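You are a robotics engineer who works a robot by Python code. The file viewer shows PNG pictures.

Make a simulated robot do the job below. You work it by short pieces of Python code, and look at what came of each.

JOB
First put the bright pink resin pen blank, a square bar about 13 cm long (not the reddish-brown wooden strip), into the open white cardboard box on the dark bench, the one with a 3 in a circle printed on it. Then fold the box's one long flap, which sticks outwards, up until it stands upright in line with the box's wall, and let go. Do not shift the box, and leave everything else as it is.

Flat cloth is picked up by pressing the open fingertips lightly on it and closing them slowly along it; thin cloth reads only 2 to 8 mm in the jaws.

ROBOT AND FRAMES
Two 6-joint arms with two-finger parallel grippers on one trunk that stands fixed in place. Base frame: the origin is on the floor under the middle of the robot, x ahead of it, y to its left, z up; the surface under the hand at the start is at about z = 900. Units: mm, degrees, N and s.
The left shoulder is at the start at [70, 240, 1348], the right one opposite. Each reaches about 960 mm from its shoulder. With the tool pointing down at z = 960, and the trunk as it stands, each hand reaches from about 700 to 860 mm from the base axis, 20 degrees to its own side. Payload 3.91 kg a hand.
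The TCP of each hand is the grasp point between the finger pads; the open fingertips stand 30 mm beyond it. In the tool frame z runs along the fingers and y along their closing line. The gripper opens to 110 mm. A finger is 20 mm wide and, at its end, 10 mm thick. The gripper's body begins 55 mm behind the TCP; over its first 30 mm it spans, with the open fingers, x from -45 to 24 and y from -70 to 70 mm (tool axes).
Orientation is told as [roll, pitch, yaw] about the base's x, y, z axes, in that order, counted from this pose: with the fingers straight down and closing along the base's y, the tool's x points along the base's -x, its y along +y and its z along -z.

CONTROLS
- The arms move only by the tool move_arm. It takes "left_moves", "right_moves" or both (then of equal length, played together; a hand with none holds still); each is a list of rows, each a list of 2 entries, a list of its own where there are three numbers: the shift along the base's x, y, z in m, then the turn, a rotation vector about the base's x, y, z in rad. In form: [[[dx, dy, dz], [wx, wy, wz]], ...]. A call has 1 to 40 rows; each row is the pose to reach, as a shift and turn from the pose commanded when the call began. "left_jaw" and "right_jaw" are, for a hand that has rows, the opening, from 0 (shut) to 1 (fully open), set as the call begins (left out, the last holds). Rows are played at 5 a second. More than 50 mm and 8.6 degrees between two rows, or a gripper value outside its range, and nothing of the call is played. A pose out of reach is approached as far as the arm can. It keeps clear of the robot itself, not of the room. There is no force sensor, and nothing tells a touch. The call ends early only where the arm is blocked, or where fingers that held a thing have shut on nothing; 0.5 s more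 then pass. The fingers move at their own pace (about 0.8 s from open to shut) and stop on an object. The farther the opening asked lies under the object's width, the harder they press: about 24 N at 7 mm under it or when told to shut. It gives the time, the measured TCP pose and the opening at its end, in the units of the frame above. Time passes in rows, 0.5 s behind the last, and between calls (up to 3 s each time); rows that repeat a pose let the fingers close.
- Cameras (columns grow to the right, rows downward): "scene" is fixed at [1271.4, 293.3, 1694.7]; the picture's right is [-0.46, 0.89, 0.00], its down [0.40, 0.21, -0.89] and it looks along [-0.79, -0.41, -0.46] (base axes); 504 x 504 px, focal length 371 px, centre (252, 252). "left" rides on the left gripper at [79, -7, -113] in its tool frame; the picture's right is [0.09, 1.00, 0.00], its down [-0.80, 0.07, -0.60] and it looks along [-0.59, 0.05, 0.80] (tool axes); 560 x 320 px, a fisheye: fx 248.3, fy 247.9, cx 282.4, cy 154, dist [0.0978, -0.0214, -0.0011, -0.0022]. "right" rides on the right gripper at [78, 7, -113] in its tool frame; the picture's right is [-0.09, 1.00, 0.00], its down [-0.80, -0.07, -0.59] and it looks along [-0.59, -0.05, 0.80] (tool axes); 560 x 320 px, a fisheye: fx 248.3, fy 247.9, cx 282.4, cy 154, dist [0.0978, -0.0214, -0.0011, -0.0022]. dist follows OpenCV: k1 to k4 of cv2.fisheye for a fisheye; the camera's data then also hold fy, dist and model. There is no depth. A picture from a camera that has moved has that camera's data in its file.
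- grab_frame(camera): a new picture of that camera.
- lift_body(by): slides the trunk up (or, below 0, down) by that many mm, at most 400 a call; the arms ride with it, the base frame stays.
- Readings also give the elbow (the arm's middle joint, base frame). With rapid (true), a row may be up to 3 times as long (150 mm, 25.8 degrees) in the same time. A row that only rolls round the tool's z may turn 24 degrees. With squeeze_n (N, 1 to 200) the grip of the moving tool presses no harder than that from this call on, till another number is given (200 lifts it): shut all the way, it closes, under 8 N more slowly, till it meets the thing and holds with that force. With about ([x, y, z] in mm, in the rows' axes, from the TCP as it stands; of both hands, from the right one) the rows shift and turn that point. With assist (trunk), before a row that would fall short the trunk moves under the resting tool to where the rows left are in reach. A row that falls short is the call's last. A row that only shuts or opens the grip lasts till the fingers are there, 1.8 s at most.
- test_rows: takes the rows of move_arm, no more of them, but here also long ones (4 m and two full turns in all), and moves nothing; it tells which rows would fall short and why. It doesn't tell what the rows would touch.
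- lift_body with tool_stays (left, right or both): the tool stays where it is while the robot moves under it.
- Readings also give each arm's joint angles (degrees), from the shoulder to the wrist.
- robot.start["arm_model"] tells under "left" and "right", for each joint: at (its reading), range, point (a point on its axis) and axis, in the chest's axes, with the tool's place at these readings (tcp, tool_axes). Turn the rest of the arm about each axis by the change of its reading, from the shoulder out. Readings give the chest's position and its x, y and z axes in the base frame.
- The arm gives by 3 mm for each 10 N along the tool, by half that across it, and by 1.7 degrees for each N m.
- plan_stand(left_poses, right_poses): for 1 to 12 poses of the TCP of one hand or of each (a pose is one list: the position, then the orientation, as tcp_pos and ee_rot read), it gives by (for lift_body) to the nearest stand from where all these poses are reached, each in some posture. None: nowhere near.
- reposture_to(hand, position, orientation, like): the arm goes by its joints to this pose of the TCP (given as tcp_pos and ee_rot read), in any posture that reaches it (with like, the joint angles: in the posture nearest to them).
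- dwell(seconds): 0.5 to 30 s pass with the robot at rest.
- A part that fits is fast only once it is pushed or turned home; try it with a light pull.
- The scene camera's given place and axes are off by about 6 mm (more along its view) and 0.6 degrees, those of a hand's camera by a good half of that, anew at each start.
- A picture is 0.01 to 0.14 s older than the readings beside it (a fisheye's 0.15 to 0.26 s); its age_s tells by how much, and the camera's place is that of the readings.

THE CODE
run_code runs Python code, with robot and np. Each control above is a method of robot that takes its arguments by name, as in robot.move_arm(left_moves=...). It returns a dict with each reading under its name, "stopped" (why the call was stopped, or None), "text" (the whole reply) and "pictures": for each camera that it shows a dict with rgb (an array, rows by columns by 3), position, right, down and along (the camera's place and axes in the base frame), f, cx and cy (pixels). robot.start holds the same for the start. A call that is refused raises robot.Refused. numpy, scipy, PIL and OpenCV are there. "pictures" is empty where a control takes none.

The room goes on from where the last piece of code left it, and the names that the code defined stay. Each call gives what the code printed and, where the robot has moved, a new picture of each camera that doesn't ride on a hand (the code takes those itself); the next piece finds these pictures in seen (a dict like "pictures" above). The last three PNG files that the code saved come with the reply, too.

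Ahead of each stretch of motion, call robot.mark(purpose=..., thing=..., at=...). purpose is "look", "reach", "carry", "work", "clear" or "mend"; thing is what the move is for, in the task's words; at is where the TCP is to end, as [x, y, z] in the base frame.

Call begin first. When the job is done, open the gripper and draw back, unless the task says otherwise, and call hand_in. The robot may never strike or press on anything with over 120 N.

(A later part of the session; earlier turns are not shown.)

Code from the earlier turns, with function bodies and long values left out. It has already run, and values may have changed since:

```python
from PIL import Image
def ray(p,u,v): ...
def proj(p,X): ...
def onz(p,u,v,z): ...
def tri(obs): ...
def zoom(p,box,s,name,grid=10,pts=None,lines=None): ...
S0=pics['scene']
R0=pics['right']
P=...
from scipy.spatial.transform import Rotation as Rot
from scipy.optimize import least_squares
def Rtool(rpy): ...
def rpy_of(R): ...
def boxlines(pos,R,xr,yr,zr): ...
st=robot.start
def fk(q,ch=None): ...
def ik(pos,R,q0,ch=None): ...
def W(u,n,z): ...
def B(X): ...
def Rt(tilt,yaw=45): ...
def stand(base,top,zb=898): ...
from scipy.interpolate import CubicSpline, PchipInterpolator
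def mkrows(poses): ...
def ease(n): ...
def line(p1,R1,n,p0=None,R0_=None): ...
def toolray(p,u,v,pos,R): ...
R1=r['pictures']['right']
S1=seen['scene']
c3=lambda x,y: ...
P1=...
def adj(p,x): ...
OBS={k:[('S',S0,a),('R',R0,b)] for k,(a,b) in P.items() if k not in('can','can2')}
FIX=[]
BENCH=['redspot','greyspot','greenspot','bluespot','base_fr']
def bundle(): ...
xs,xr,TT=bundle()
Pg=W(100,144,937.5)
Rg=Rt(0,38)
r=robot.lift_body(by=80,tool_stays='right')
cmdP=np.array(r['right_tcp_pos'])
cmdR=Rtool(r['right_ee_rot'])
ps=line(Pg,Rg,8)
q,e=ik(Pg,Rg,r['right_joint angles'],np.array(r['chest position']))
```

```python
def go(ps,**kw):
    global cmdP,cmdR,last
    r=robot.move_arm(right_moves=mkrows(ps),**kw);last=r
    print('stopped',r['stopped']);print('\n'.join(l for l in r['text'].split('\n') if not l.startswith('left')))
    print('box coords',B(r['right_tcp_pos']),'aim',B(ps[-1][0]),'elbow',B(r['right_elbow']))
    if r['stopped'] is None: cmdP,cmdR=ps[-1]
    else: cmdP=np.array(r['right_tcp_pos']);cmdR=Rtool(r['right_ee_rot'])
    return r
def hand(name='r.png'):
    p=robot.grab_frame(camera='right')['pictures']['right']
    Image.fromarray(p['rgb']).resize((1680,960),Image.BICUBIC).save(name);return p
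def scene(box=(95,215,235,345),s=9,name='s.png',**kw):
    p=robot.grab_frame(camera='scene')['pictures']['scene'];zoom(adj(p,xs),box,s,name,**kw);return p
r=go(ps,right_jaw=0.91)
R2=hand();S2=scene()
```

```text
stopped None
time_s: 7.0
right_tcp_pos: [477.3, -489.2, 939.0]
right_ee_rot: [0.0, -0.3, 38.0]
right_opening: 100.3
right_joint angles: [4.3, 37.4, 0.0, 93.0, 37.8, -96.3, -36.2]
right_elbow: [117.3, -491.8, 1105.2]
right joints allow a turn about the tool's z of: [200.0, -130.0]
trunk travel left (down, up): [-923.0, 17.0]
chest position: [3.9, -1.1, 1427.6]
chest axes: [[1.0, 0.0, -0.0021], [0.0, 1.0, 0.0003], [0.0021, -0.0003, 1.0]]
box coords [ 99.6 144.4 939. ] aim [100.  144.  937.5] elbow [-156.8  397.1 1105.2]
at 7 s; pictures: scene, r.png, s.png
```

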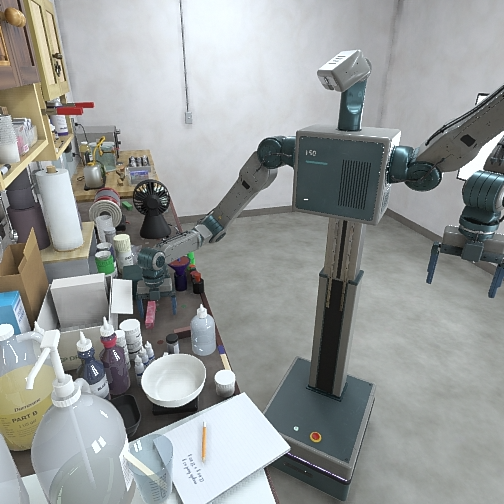

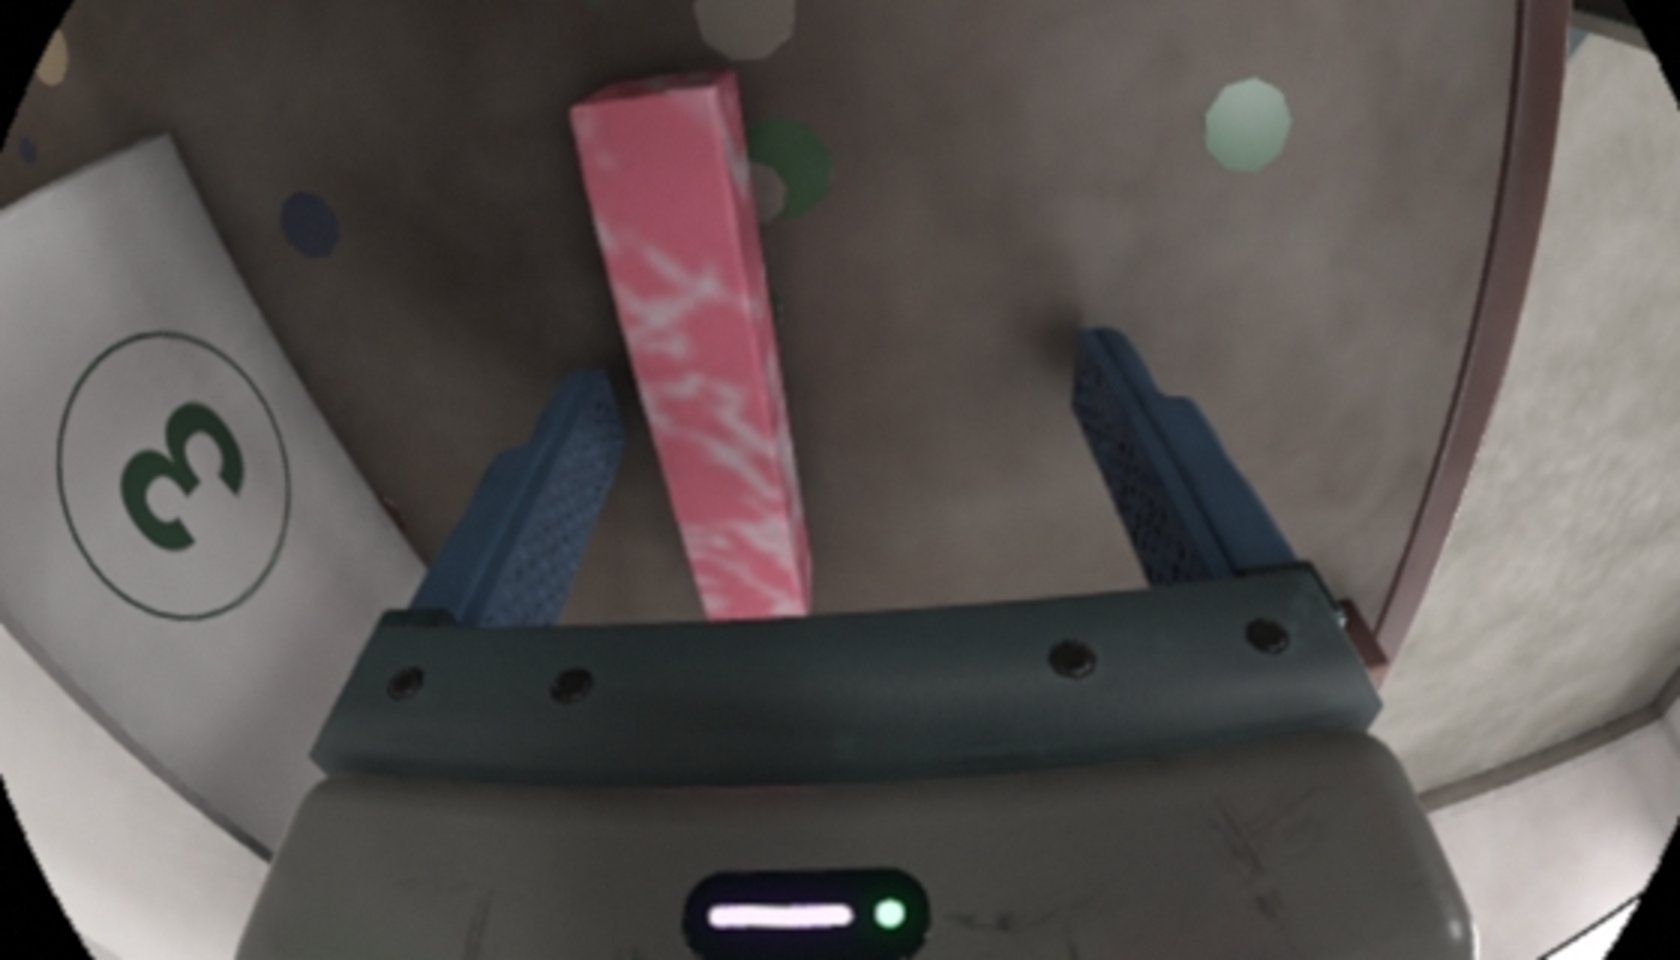

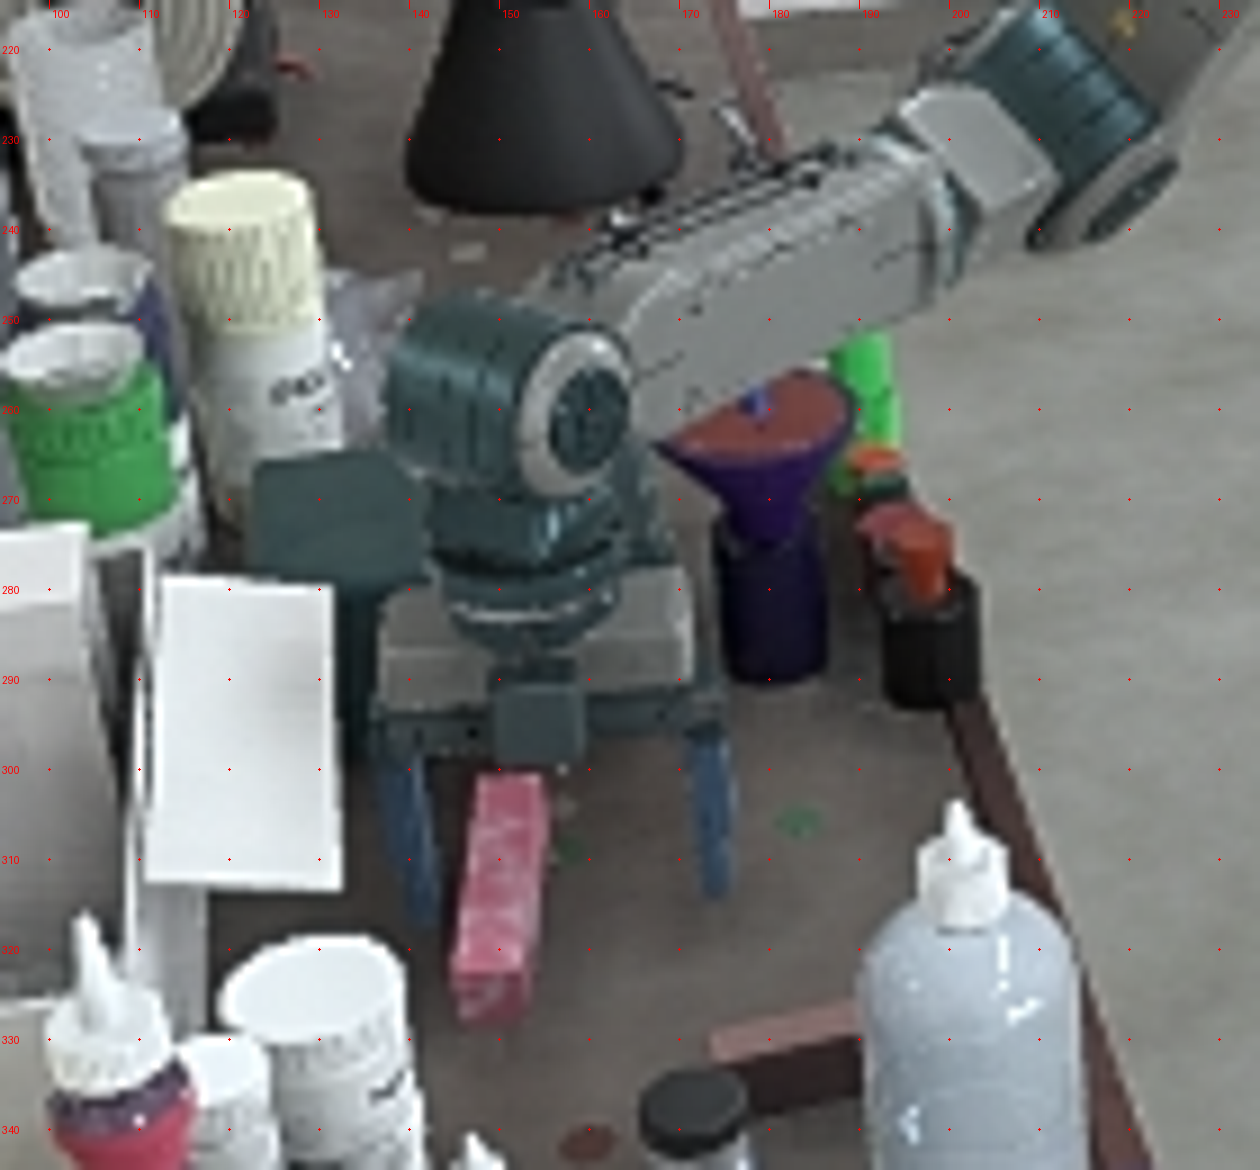

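```python
for k,c in {'bl_fl':c3(570,109),'bl_fr':c3(715,86),'greenspot':c3(1247,124),'bluespot':c3(309,224),'base_fr':c3(170,132),'greyspot':c3(745,13)}.items(): OBS[k].append(('R',R2,c))
for y,uv in zip((-55,55),[(141.7,317.3),(174,314.3)]): FIX.append((np.array(last['right_tcp_pos'])+Rtool(last['right_ee_rot'])@[-9,y,30],uv))
xs,xr,TT=bundle()
for k in TT: print(k,B(TT[k]))
```

```text
scene [ 0.39  0.13 -1.16  0.36  0.08 -0.3 ] hand [ 0.44 -2.59  1.98 -0.16  0.34  0.23] bench 901.6 rms 0.48
bl_fl [ 32.1 115.4 927.7]
bl_fr [ 35.2 139.2 926.4]
bl_nl [159.7  99.  928.5]
bl_nr [163.8 123.3 926.3]
fl_fh [  25.9   10.2 1037. ]
fl_ft [  25.6   70.1 1021.2]
fl_nt [ 230.9   68.7 1020.5]
fl_nh [ 230.7    8.9 1036.7]
rim_fr [   0.9    4.7 1034.9]
rim_fl [   1.4 -191.8 1037.4]
rim_nr [ 291.8    4.6 1036.3]
in_fr [  21.7  -13.2 1062.2]
in_nr [  79.   -13.  1062.1]
in_fl [  21.  -172.3 1062.9]
in_nl [  80.3 -170.4 1062.2]
redspot [241.9 138.7 901.7]
greyspot [ 26.2 143.6 901.6]
greenspot [ 63.3 238.  901.6]
bluespot [ 37.9  34.7 901.5]
base_fr [  3.2   6.8 901.5]
at 7 s; pictures: none, as the robot has not moved
```

```python
r=go([(cmdP,cmdR)],right_jaw=0.0,squeeze_n=20)
R3=hand();S3=scene()
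```

```text
stopped None
time_s: 9.8
right_tcp_pos: [478.7, -489.2, 938.4]
right_ee_rot: [0.1, -0.1, 38.0]
right_opening: 24.4
right_joint angles: [4.6, 37.2, 0.0, 92.8, 37.5, -96.6, -36.4]
right_elbow: [116.8, -488.8, 1100.0]
right joints allow a turn about the tool's z of: [200.0, -130.0]
trunk travel left (down, up): [-923.0, 17.0]
chest position: [3.9, -0.2, 1426.9]
chest axes: [[1.0, 0.0, -0.0025], [0.0, 1.0, 0.0004], [0.0025, -0.0004, 1.0]]
box coords [100.6 143.4 938.4] aim [100.  144.  937.5] elbow [-155.1  399.6 1100. ]
at 10 s; pictures: scene, r.png, s.png
```

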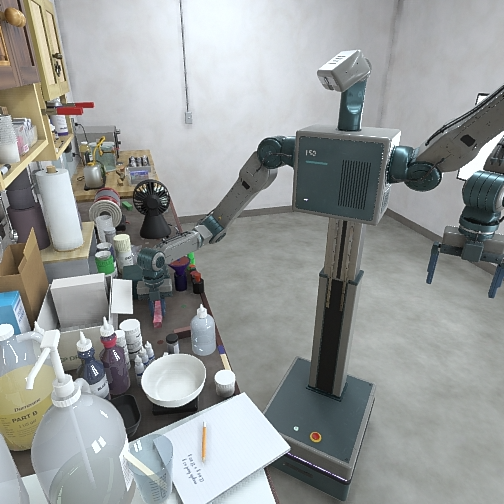

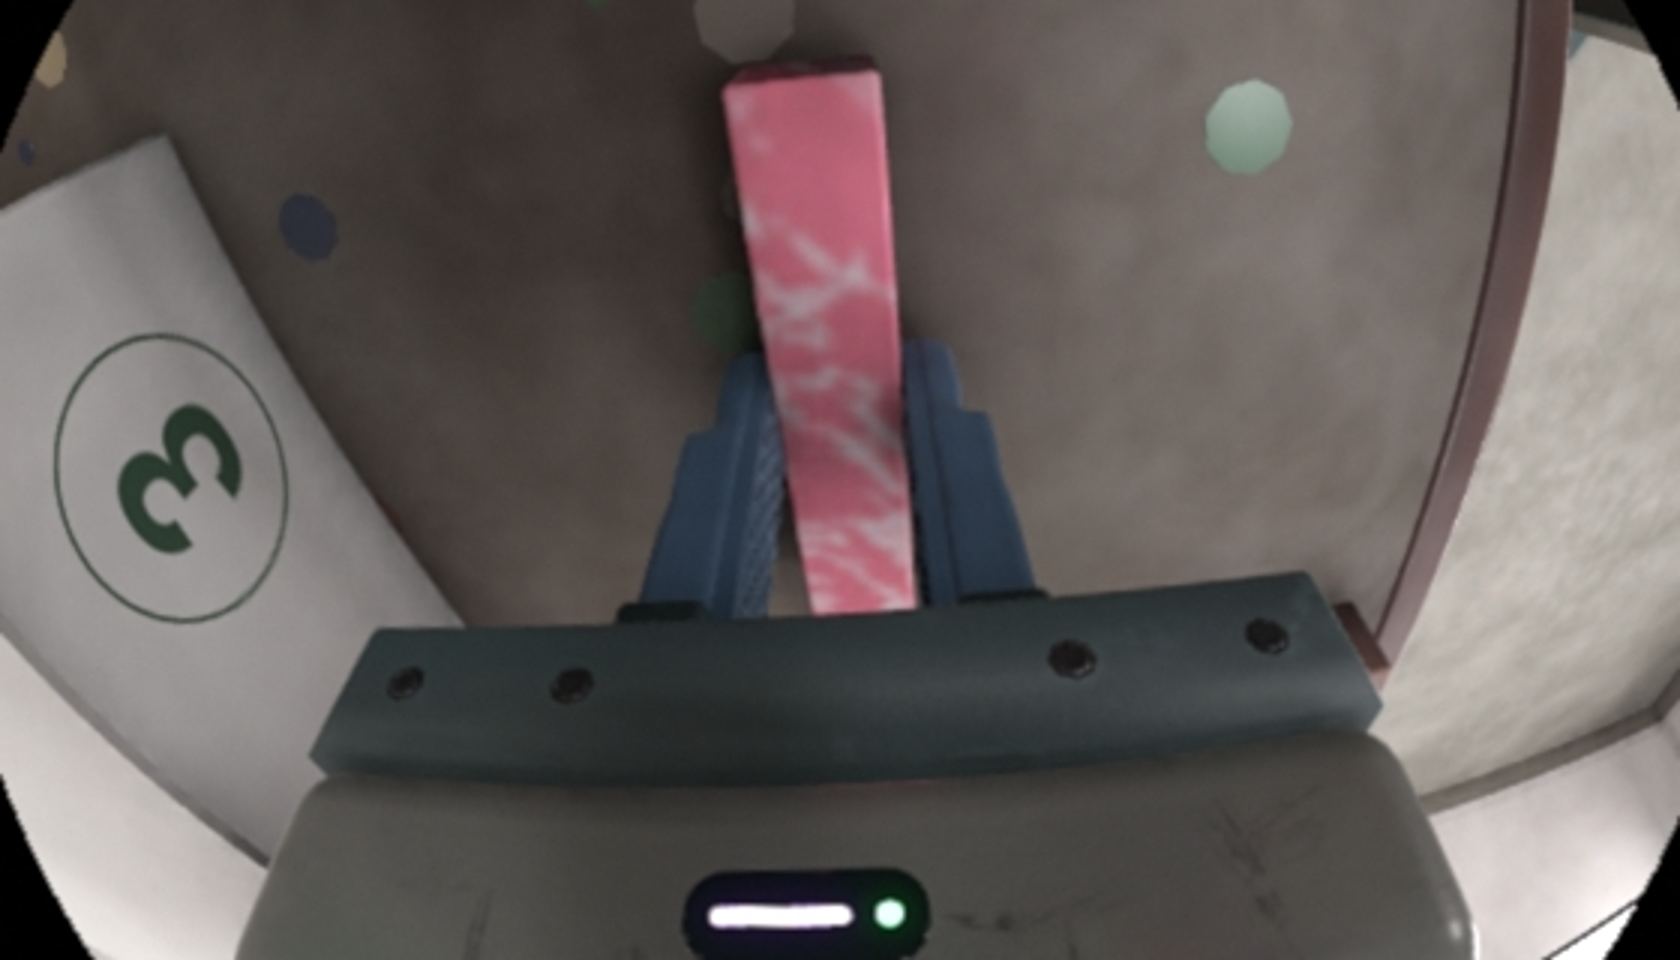

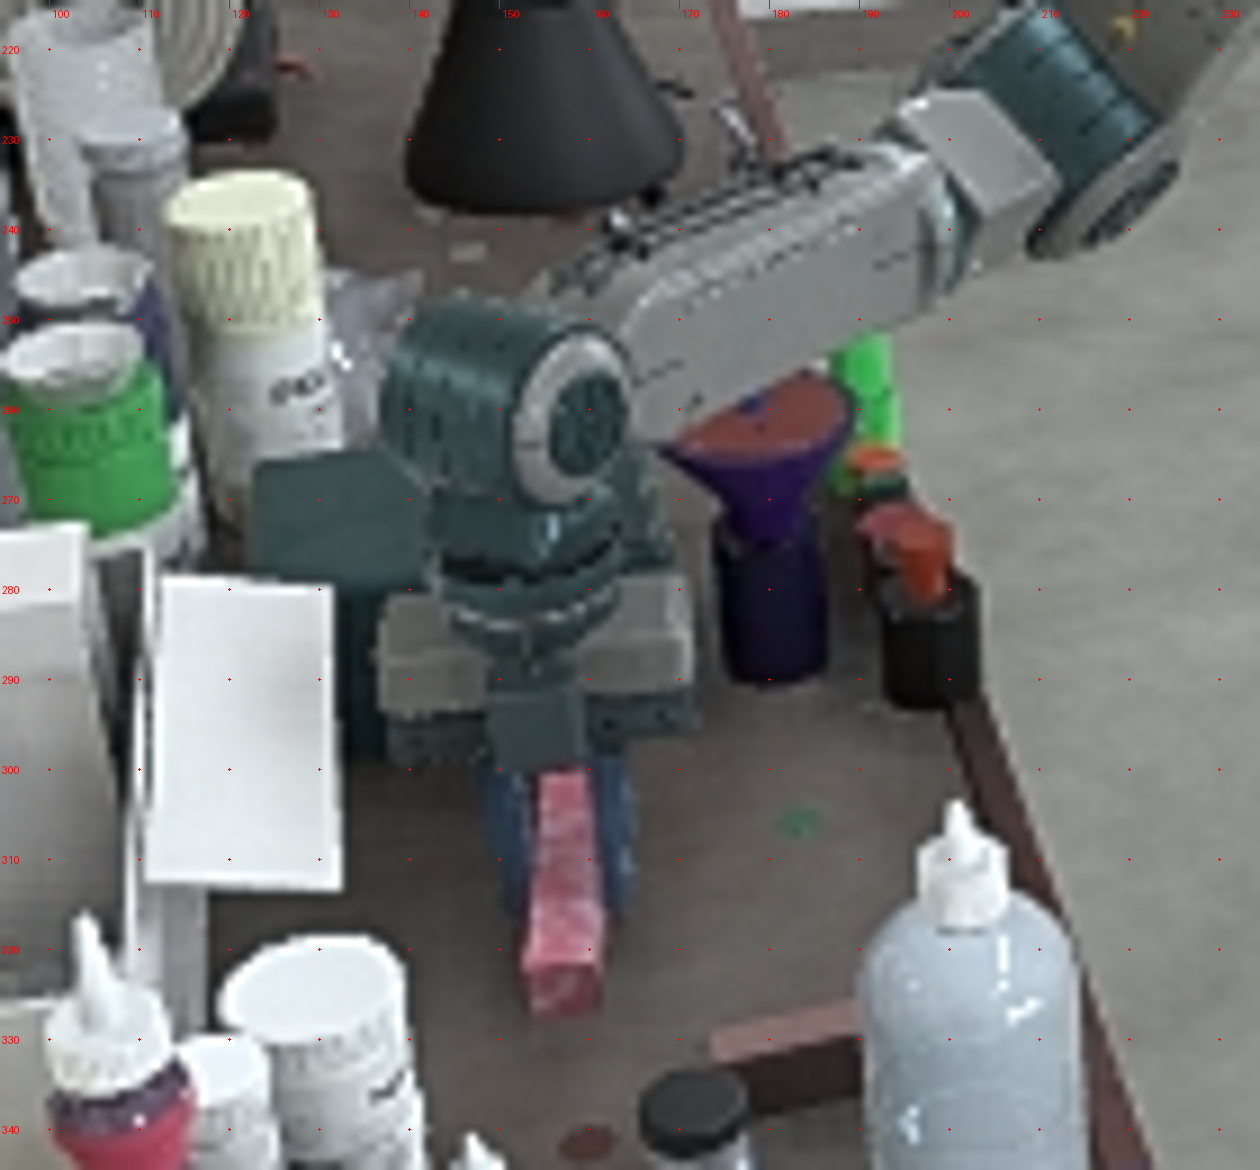

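```python
def spline(way,n,Rs=None,smooth=True):
    way=np.array(way,float);d=np.r_[0,np.cumsum(np.linalg.norm(np.diff(way,axis=0),axis=1))]
    f=PchipInterpolator(d,way)
    ws=np.array([Rot.from_matrix(R@Rs[0].T).as_rotvec() for R in Rs]);g=PchipInterpolator(d,ws)
    t=np.arange(1,n+1)/n;s=(.6*ease(n)+.4*t)*d[-1]
    return [(f(x),Rot.from_rotvec(g(x)).as_matrix()@Rs[0]) for x in s]
Pov=W(200,-93,1082)
ps=spline([cmdP,W(106,145,1020),W(138,118,1088),W(186,30,1110),W(200,-60,1104),Pov],15,[cmdR,cmdR,Rt(0,40),Rt(0,43),Rt(0,45),Rt(0,45)])
ch=np.array(last['chest position']);q=np.array(last['right_joint angles'])
for p,R in ps:
    q,e=ik(p,R,q,ch);print(B(p),q.round(0),round(e,1))
print(robot.test_rows(right_moves=mkrows(ps))['text'])
for dz in (-50,-70,-80,-100):
    for z in (1082+dz,942):
        q2,e=ik(W(200,-93,z),Rt(0),[55,28,0,30,13,-84,-70],ch+[0,0,dz]);print(dz,z,q2.round(0),round(e,1),B(fk(q2,ch+[0,0,dz])[2][4]))
print(robot.plan_stand(right_poses=[W(200,-93,941).tolist()+[0,0,45]])['text'])
def handlines(p,R): return boxlines(p,R,(-45,24),(-60,60),(-105,-55))+boxlines(p,R,(-45,45),(-50,50),(-235,-105))+boxlines(p,R,(-65,65),(-12.5,12.5),(12,37))
zoom(adj(S3,xs),(0,170,180,380),6,'a.png',lines=handlines(Pov,Rt(0)))
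zoom(adj(S3,xs),(0,170,180,380),6,'b.png',lines=handlines(W(200,-93,942),Rt(0)))
```

```text
[100.7 144.6 951.9] [  5.  38.   0.  94.  38. -98. -36.] 0.0
[101.9 145.1 971.6] [   5.   39.    0.   96.   40. -100.  -34.] 0.0
[103.7 145.3 995.1] [   6.   41.    0.   98.   42. -103.  -32.] 0.0
[ 106.1  145.  1021.1] [   8.   42.    0.  100.   44. -105.  -31.] 0.0
[ 114.6  138.9 1051.6] [  11.   43.    0.  101.   45. -109.  -30.] 0.0
[ 130.3  125.3 1080. ] [  17.   41.    0.  100.   44. -114.  -32.] 0.0
[ 146.9  107.1 1094.2] [  21.   39.    0.   97.   41. -115.  -36.] 2.9
[ 164.3   78.  1103.8] [  27.   37.    0.   91.   37. -115.  -41.] 6.2
[ 179.9   44.9 1109.3] [  33.   34.    0.   82.   32. -115.  -47.] 4.0
[ 190.9   14.7 1109.8] [  39.   32.    0.   74.   27. -114.  -53.] 0.0
[ 196.5  -16.3 1108.4] [  43.   31.    0.   65.   23. -111.  -58.] 0.0
[ 199.   -44.3 1106. ] [  48.   30.    0.   56.   20. -107.  -62.] 0.0
[ 200.3  -66.1 1102.3] [  52.   30.    0.   48.   18. -104.  -65.] 0.0
[ 200.4  -82.1 1091.7] [ 56.  29.   0.  40.  16. -99. -67.] 0.0
[ 200.  -93. 1082.] [ 59.  29.   0.  34.  15. -95. -69.] 0.0
right hand would fall short: row 7, 8, 9 (row 7: joint 5 at its end (1 is at the shoulder); short by 10.0 mm and 1.0 degrees; another posture of the arm reaches the last pose; with assist the robot looks for a place from which the rows are in reach)
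-50 1032 [ 59.  29.   0.  34.  15. -95. -69.] 0.0 [ 111.5  134.1 1199.1]
-50 942 [ 66.  27.   0.   6.  11. -74. -73.] 1.1 [ 129.1  133.6 1197.4]
-70 1012 [ 59.  29.   0.  34.  15. -95. -69.] 0.0 [ 111.5  134.1 1179.1]
-70 942 [ 61.  27.   0.  19.  13. -83. -71.] 0.0 [ 120.8  136.4 1163.9]
-80 1002 [ 59.  29.   0.  34.  15. -95. -69.] 0.0 [ 111.5  134.1 1169.1]
-80 942 [ 60.  28.   0.  22.  13. -85. -70.] 0.0 [ 118.3  136.8 1153.3]
-100 982 [ 59.  29.   0.  34.  15. -95. -69.] 0.0 [ 111.5  134.1 1149.1]
-100 942 [ 59.  28.   0.  27.  14. -89. -70.] 0.0 [ 115.   136.5 1136.2]
by: -300.0
at 10 s; pictures: scene, a.png, b.png
```

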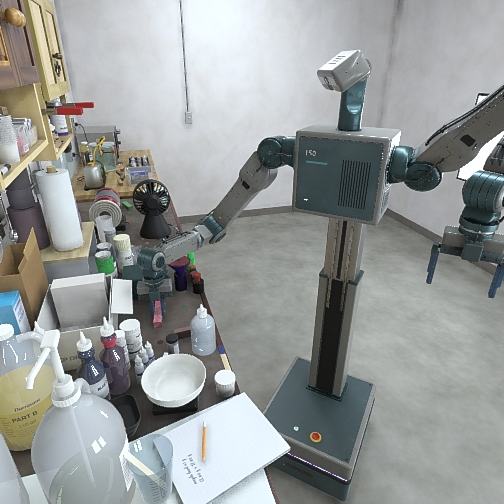

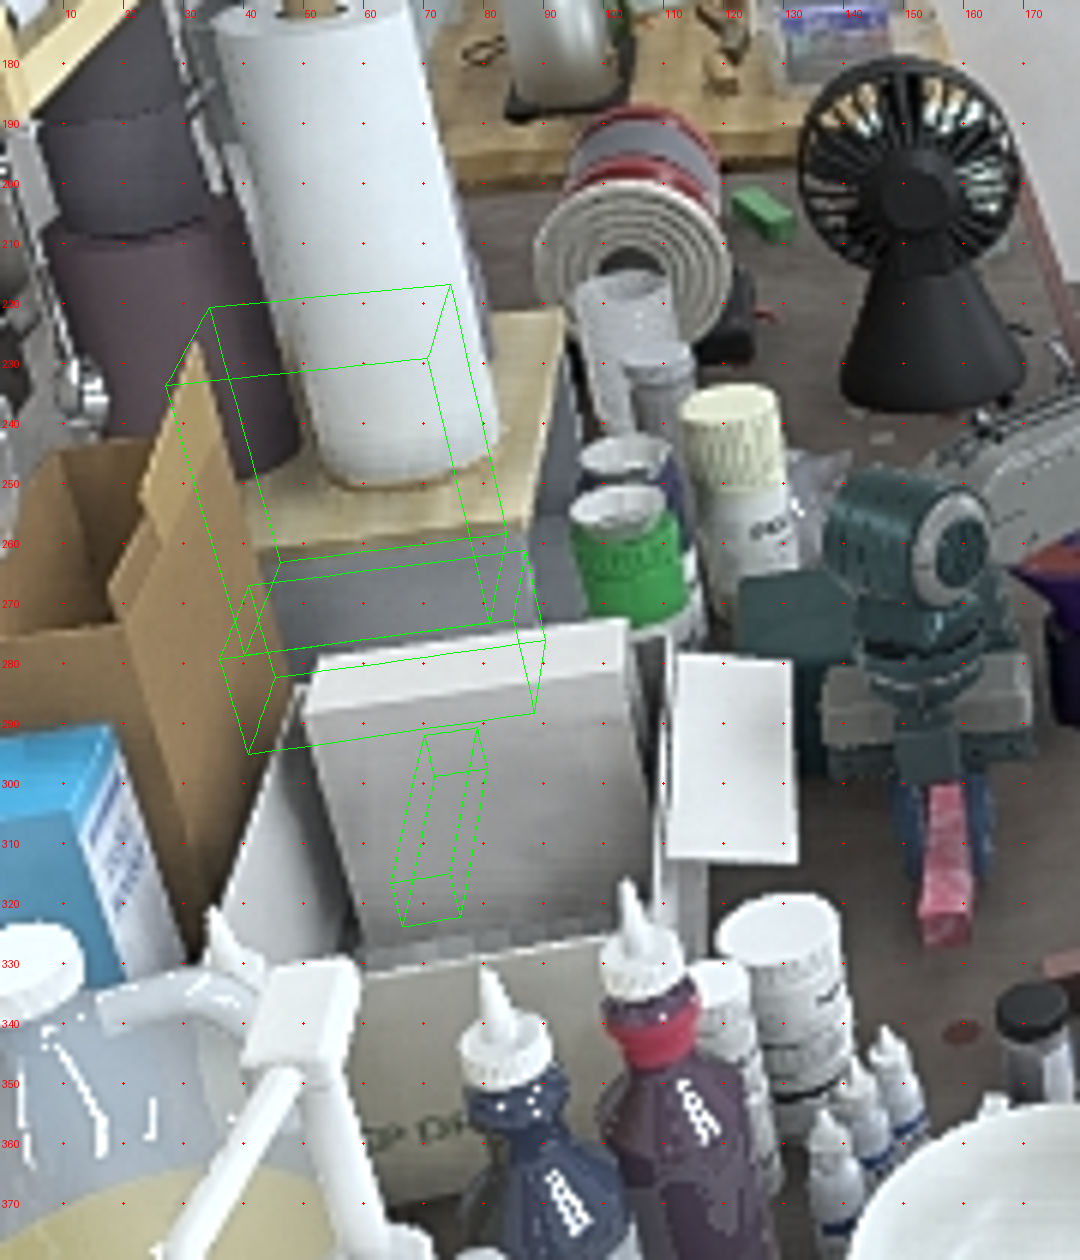

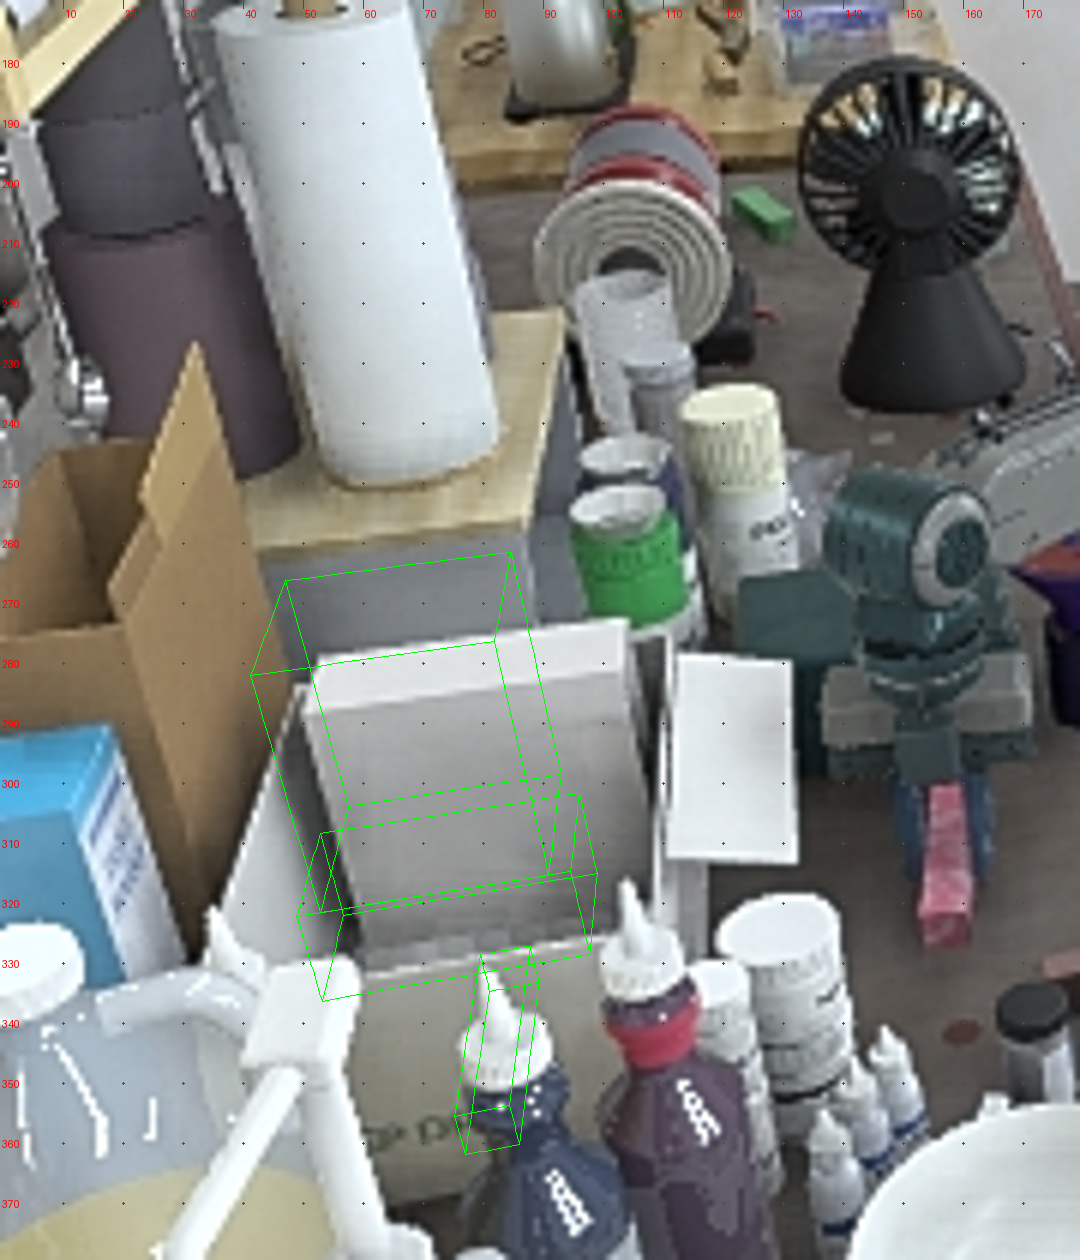

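```python
Pov=W(198,-86,1075)
ps=spline([cmdP,W(106,145,1020),W(138,118,1086),W(184,30,1106),W(198,-55,1100),Pov],15,[cmdR,Rt(1,38),Rt(8,40),Rt(10,43),Rt(3,45),Rt(0,45)])
q=np.array(last['right_joint angles'])
for p,R in ps:
    q,e=ik(p,R,q,ch);print(B(p),q.round(0),round(e,1))
print(robot.test_rows(right_moves=mkrows(ps))['text'])
print(robot.test_rows(right_moves=mkrows(ps+[(W(198,-86,940+d),Rt(0)) for d in (120,100,80,60,40,20,0)]))['text'])
```

```text
[100.7 144.6 951.7] [  5.  38.   0.  94.  38. -98. -36.] 0.0
[101.9 145.1 971. ] [   5.   39.    0.   96.   40. -100.  -34.] 0.0
[103.6 145.3 994.2] [   6.   41.    0.   99.   41. -102.  -32.] 0.0
[ 106.   145.  1019.6] [   7.   42.    0.  101.   43. -105.  -31.] 0.0
[ 114.   139.4 1049.2] [  10.   43.    0.  103.   42. -107.  -30.] 0.0
[ 129.6  126.  1077.4] [  14.   41.    0.  104.   39. -110.  -32.] 0.0
[ 146.   108.3 1091.2] [  18.   39.    0.  102.   34. -112.  -35.] 0.0
[ 162.5   79.8 1100. ] [  23.   36.    0.   96.   30. -112.  -41.] 0.0
[ 177.3   46.9 1105.2] [  29.   34.    0.   89.   26. -111.  -46.] 0.0
[ 188.2   16.9 1105.8] [  33.   32.    0.   82.   23. -109.  -51.] 0.0
[ 194.1  -13.7 1104.4] [  39.   31.    0.   72.   22. -107.  -56.] 0.0
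[ 197.   -40.9 1102. ] [  45.   30.    0.   62.   20. -105.  -60.] 0.0
[ 198.3  -61.5 1097.8] [  49.   30.    0.   53.   18. -103.  -63.] 0.0
[ 198.5  -76.2 1085.9] [  53.   29.    0.   44.   17. -100.  -66.] 0.0
[ 198.  -86. 1075.] [ 56.  29.   0.  37.  16. -96. -68.] 0.0
every row is in reach
right hand would fall short: row 21, 22 (row 21: the arm is stretched; short by 7.0 mm and 0.0 degrees; the last pose is in reach with the trunk moved by -50.0 mm; with assist the robot looks for a place from which the rows are in reach)
at 10 s; pictures: scene
```

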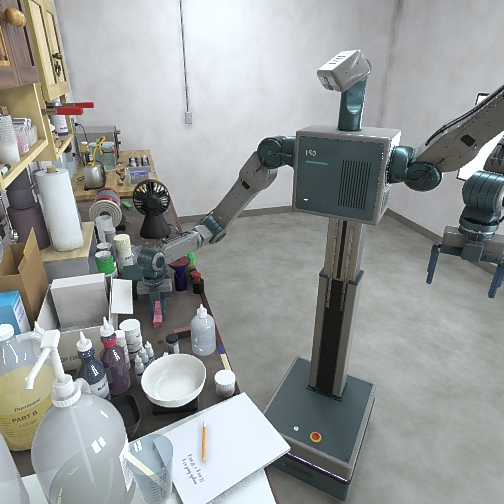

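```python
robot.mark(purpose='carry',thing='bright pink resin pen blank',at=W(198,-86,941).round(1).tolist())
r=go(ps)
R4=hand();S4=scene((0,190,180,380),6)
```

```text
stopped None
time_s: 13.4
right_tcp_pos: [709.9, -581.5, 1075.4]
right_ee_rot: [-0.1, -0.2, 45.1]
right_opening: 24.4
right_joint angles: [55.0, 29.2, 0.0, 39.5, 16.6, -97.3, -67.4]
right_elbow: [374.9, -440.3, 1238.4]
right joints allow a turn about the tool's z of: [240.0, -100.0]
trunk travel left (down, up): [-923.0, 17.0]
chest position: [5.0, -0.1, 1427.2]
chest axes: [[1.0, 0.0, -0.0036], [0.0, 1.0, 0.0005], [0.0036, -0.0005, 1.0]]
box coords [ 198.8  -85.3 1075.4] aim [ 198.  -86. 1075.] elbow [  61.7  251.4 1238.4]
at 13 s; pictures: scene, r.png, s.png
```

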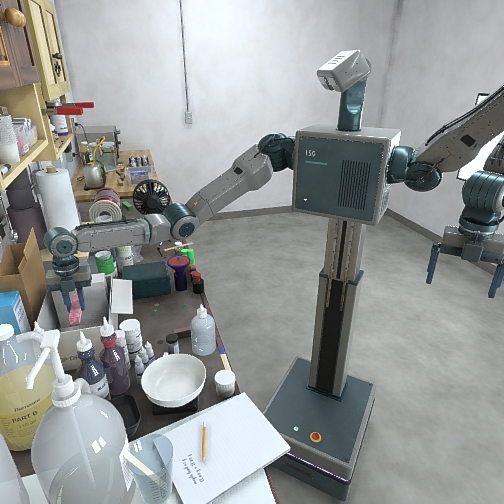

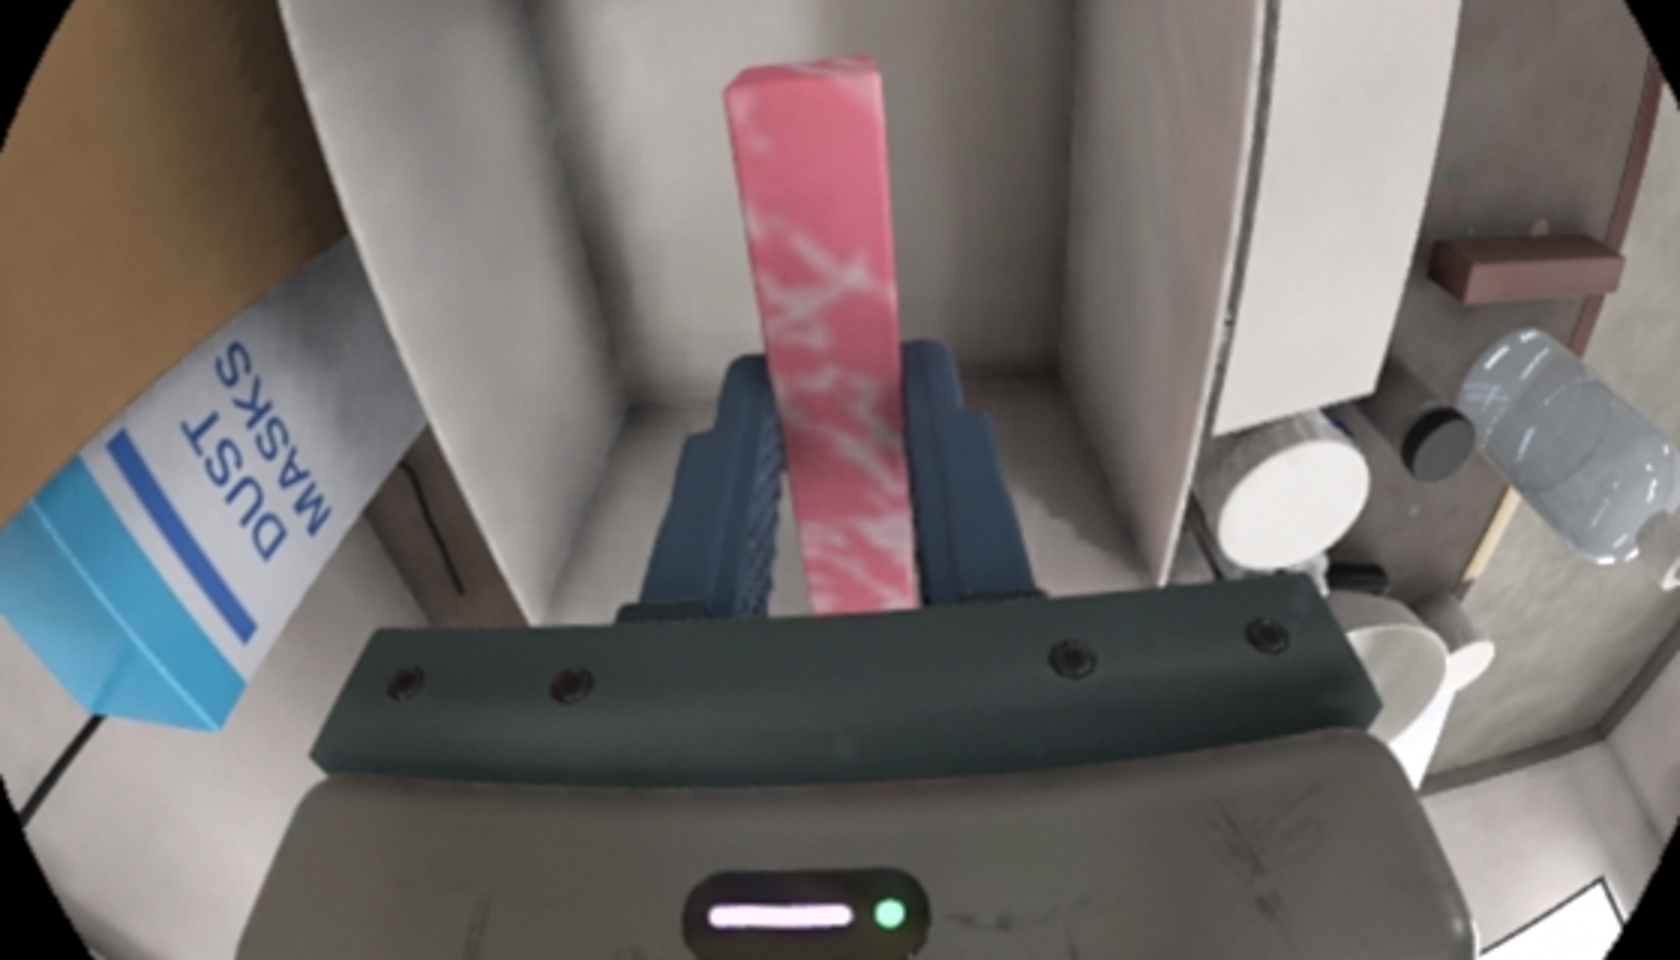

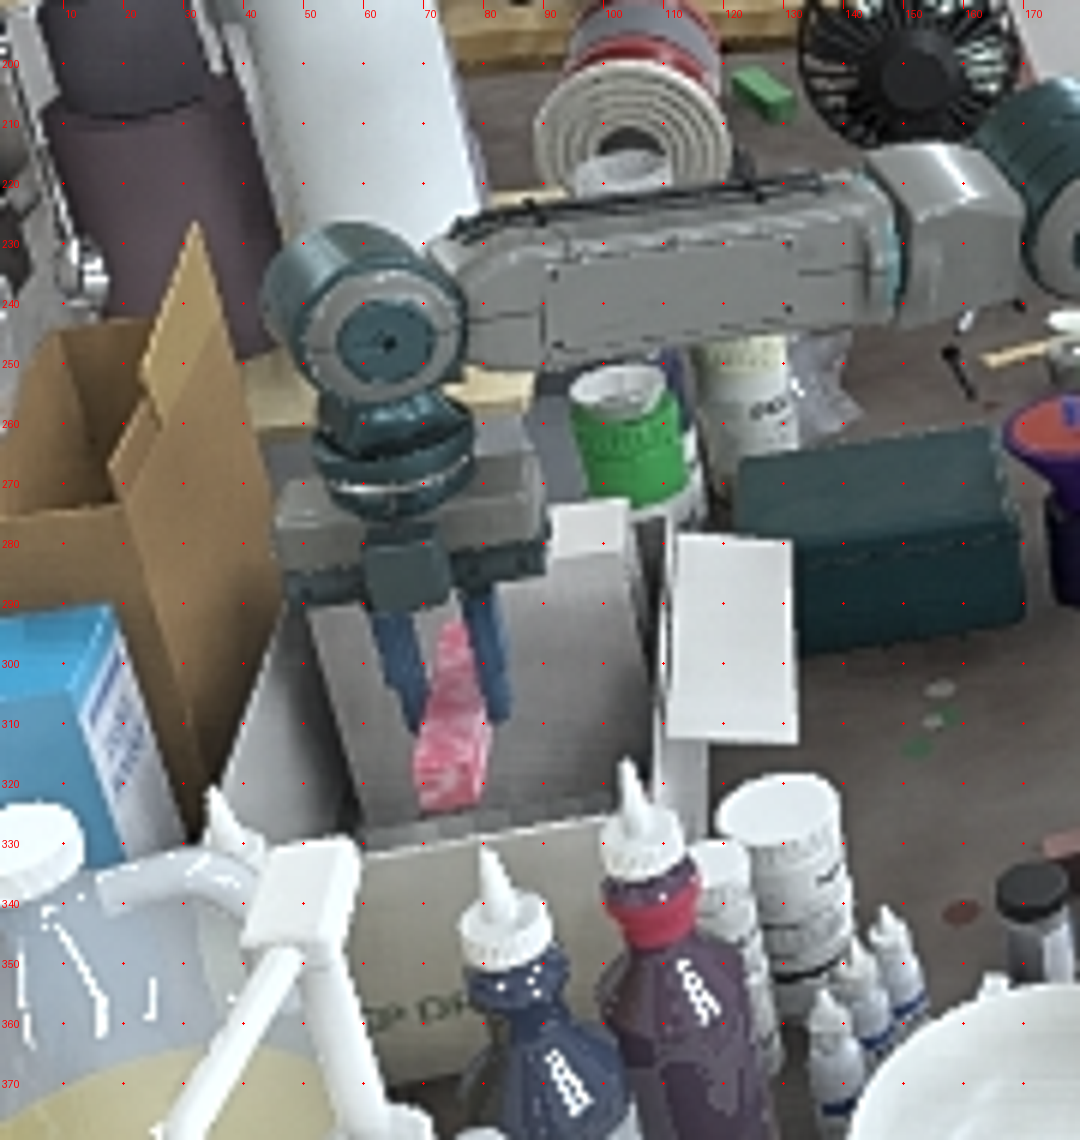

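```python
OBS['fl_nt'].append(('R',R4,c3(1375,392)));OBS['fl_nh'].append(('R',R4,c3(1213,436)))
OBS['floor_nl']=[('R',R0,(293,186)),('R',R4,c3(630,405))]
xs,xr,TT=bundle()
for k in TT: print(k,B(TT[k]))
Ra=adj(R4,xr)
for z in (902,905,910,920): print(z,B(onz(Ra,*c3(630,405),z)),B(onz(Ra,*c3(1058,378),z)),B(onz(Ra,*c3(1074,100),z)))
print('rim',[B(onz(Ra,*c3(*c),1036)) for c in [(283,10),(420,410),(1255,20),(1268,20),(1280,20),(1160,580),(1170,580)]])
```

```text
scene [ 0.02  0.3  -1.63  0.37  0.09 -0.31] hand [ 0.57 -2.35  1.87 -0.14  0.31  0.28] bench 901.7 rms 0.47
bl_fl [ 32.2 115.4 927.6]
bl_fr [ 35.4 139.2 926.3]
bl_nl [159.9  98.9 928.5]
bl_nr [163.9 123.2 926.3]
fl_fh [  25.9   10.  1036.9]
fl_ft [  25.6   70.  1021.1]
fl_nt [ 230.7   68.5 1020.3]
fl_nh [ 230.8    8.1 1036.1]
rim_fr [   0.9    4.5 1034.8]
rim_fl [   1.2 -192.1 1037.2]
rim_nr [ 291.9    4.3 1036.3]
in_fr [  21.7  -13.4 1062.3]
in_nr [  79.1  -13.2 1062.2]
in_fl [  20.9 -172.6 1062.7]
in_nl [  80.2 -170.7 1062.2]
redspot [242.1 138.6 901.8]
greyspot [ 26.3 143.7 901.7]
greenspot [ 63.5 238.1 901.6]
bluespot [ 37.9  34.7 901.6]
base_fr [  3.2   6.8 901.6]
floor_nl [ 299.  -196.9  887.1]
902 [ 290.  -190.9  902. ] [292.5   2.8 902. ] [171.7   2.7 902. ]
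905 [ 288.2 -189.7  905. ] [290.7   2.  905. ] [171.2   1.9 905. ]
910 [ 285.2 -187.7  910. ] [287.6   0.5 910. ] [170.3   0.5 910. ]
920 [ 279.2 -183.7  920. ] [281.6  -2.3 920. ] [168.5  -2.4 920. ]
rim [array([ 105.1, -192.4, 1036. ]), array([ 205. , -194.1, 1036. ]), array([ 130.6,    1.6, 1036. ]), array([ 130.4,    4.6, 1036. ]), array([ 130.2,    7.3, 1036. ]), array([ 283.3,    2.9, 1036. ]), array([ 283.7,    6.2, 1036. ])]
at 13 s; pictures: none, as the robot has not moved
```

```python
r=robot.lift_body(by=-70);print(r['stopped'],r['right_tcp_pos'],B(r['right_tcp_pos']),r['right_ee_rot'])
cmdP=cmdP+[0,0,-70]
assert r['stopped'] is None and np.linalg.norm(cmdP-r['right_tcp_pos'])<4
R5=hand('r0.png')
ps=line(W(198,-86,941.3),Rt(0),6)
t=robot.test_rows(right_moves=mkrows(ps))['text'];print(t)
assert t.startswith('every')
r=go(ps)
R6=hand();S6=scene((0,210,180,380),7)
```

```text
None [710.4, -582.2, 1005.2] [ 198.6  -86.2 1005.2] [-0.2, -0.3, 45.1]
every row is in reach
stopped None
time_s: 16.5
right_tcp_pos: [710.5, -581.7, 942.2]
right_ee_rot: [-0.2, -0.2, 45.1]
right_opening: 24.4
right_joint angles: [55.4, 27.7, 0.0, 29.1, 15.5, -87.3, -69.1]
right_elbow: [376.5, -432.6, 1168.0]
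right joints allow a turn about the tool's z of: [240.0, -100.0]
trunk travel left (down, up): [-853.0, 87.0]
chest position: [2.7, 1.0, 1357.3]
chest axes: [[1.0, 0.0, -0.003], [0.0, 1.0, 0.0], [0.003, 0.0, 1.0]]
box coords [199.1 -85.9 942.2] aim [198.  -86.  941.3] elbow [  68.3  255.7 1168. ]
at 16 s; pictures: scene, r0.png, r.png, s.png
```

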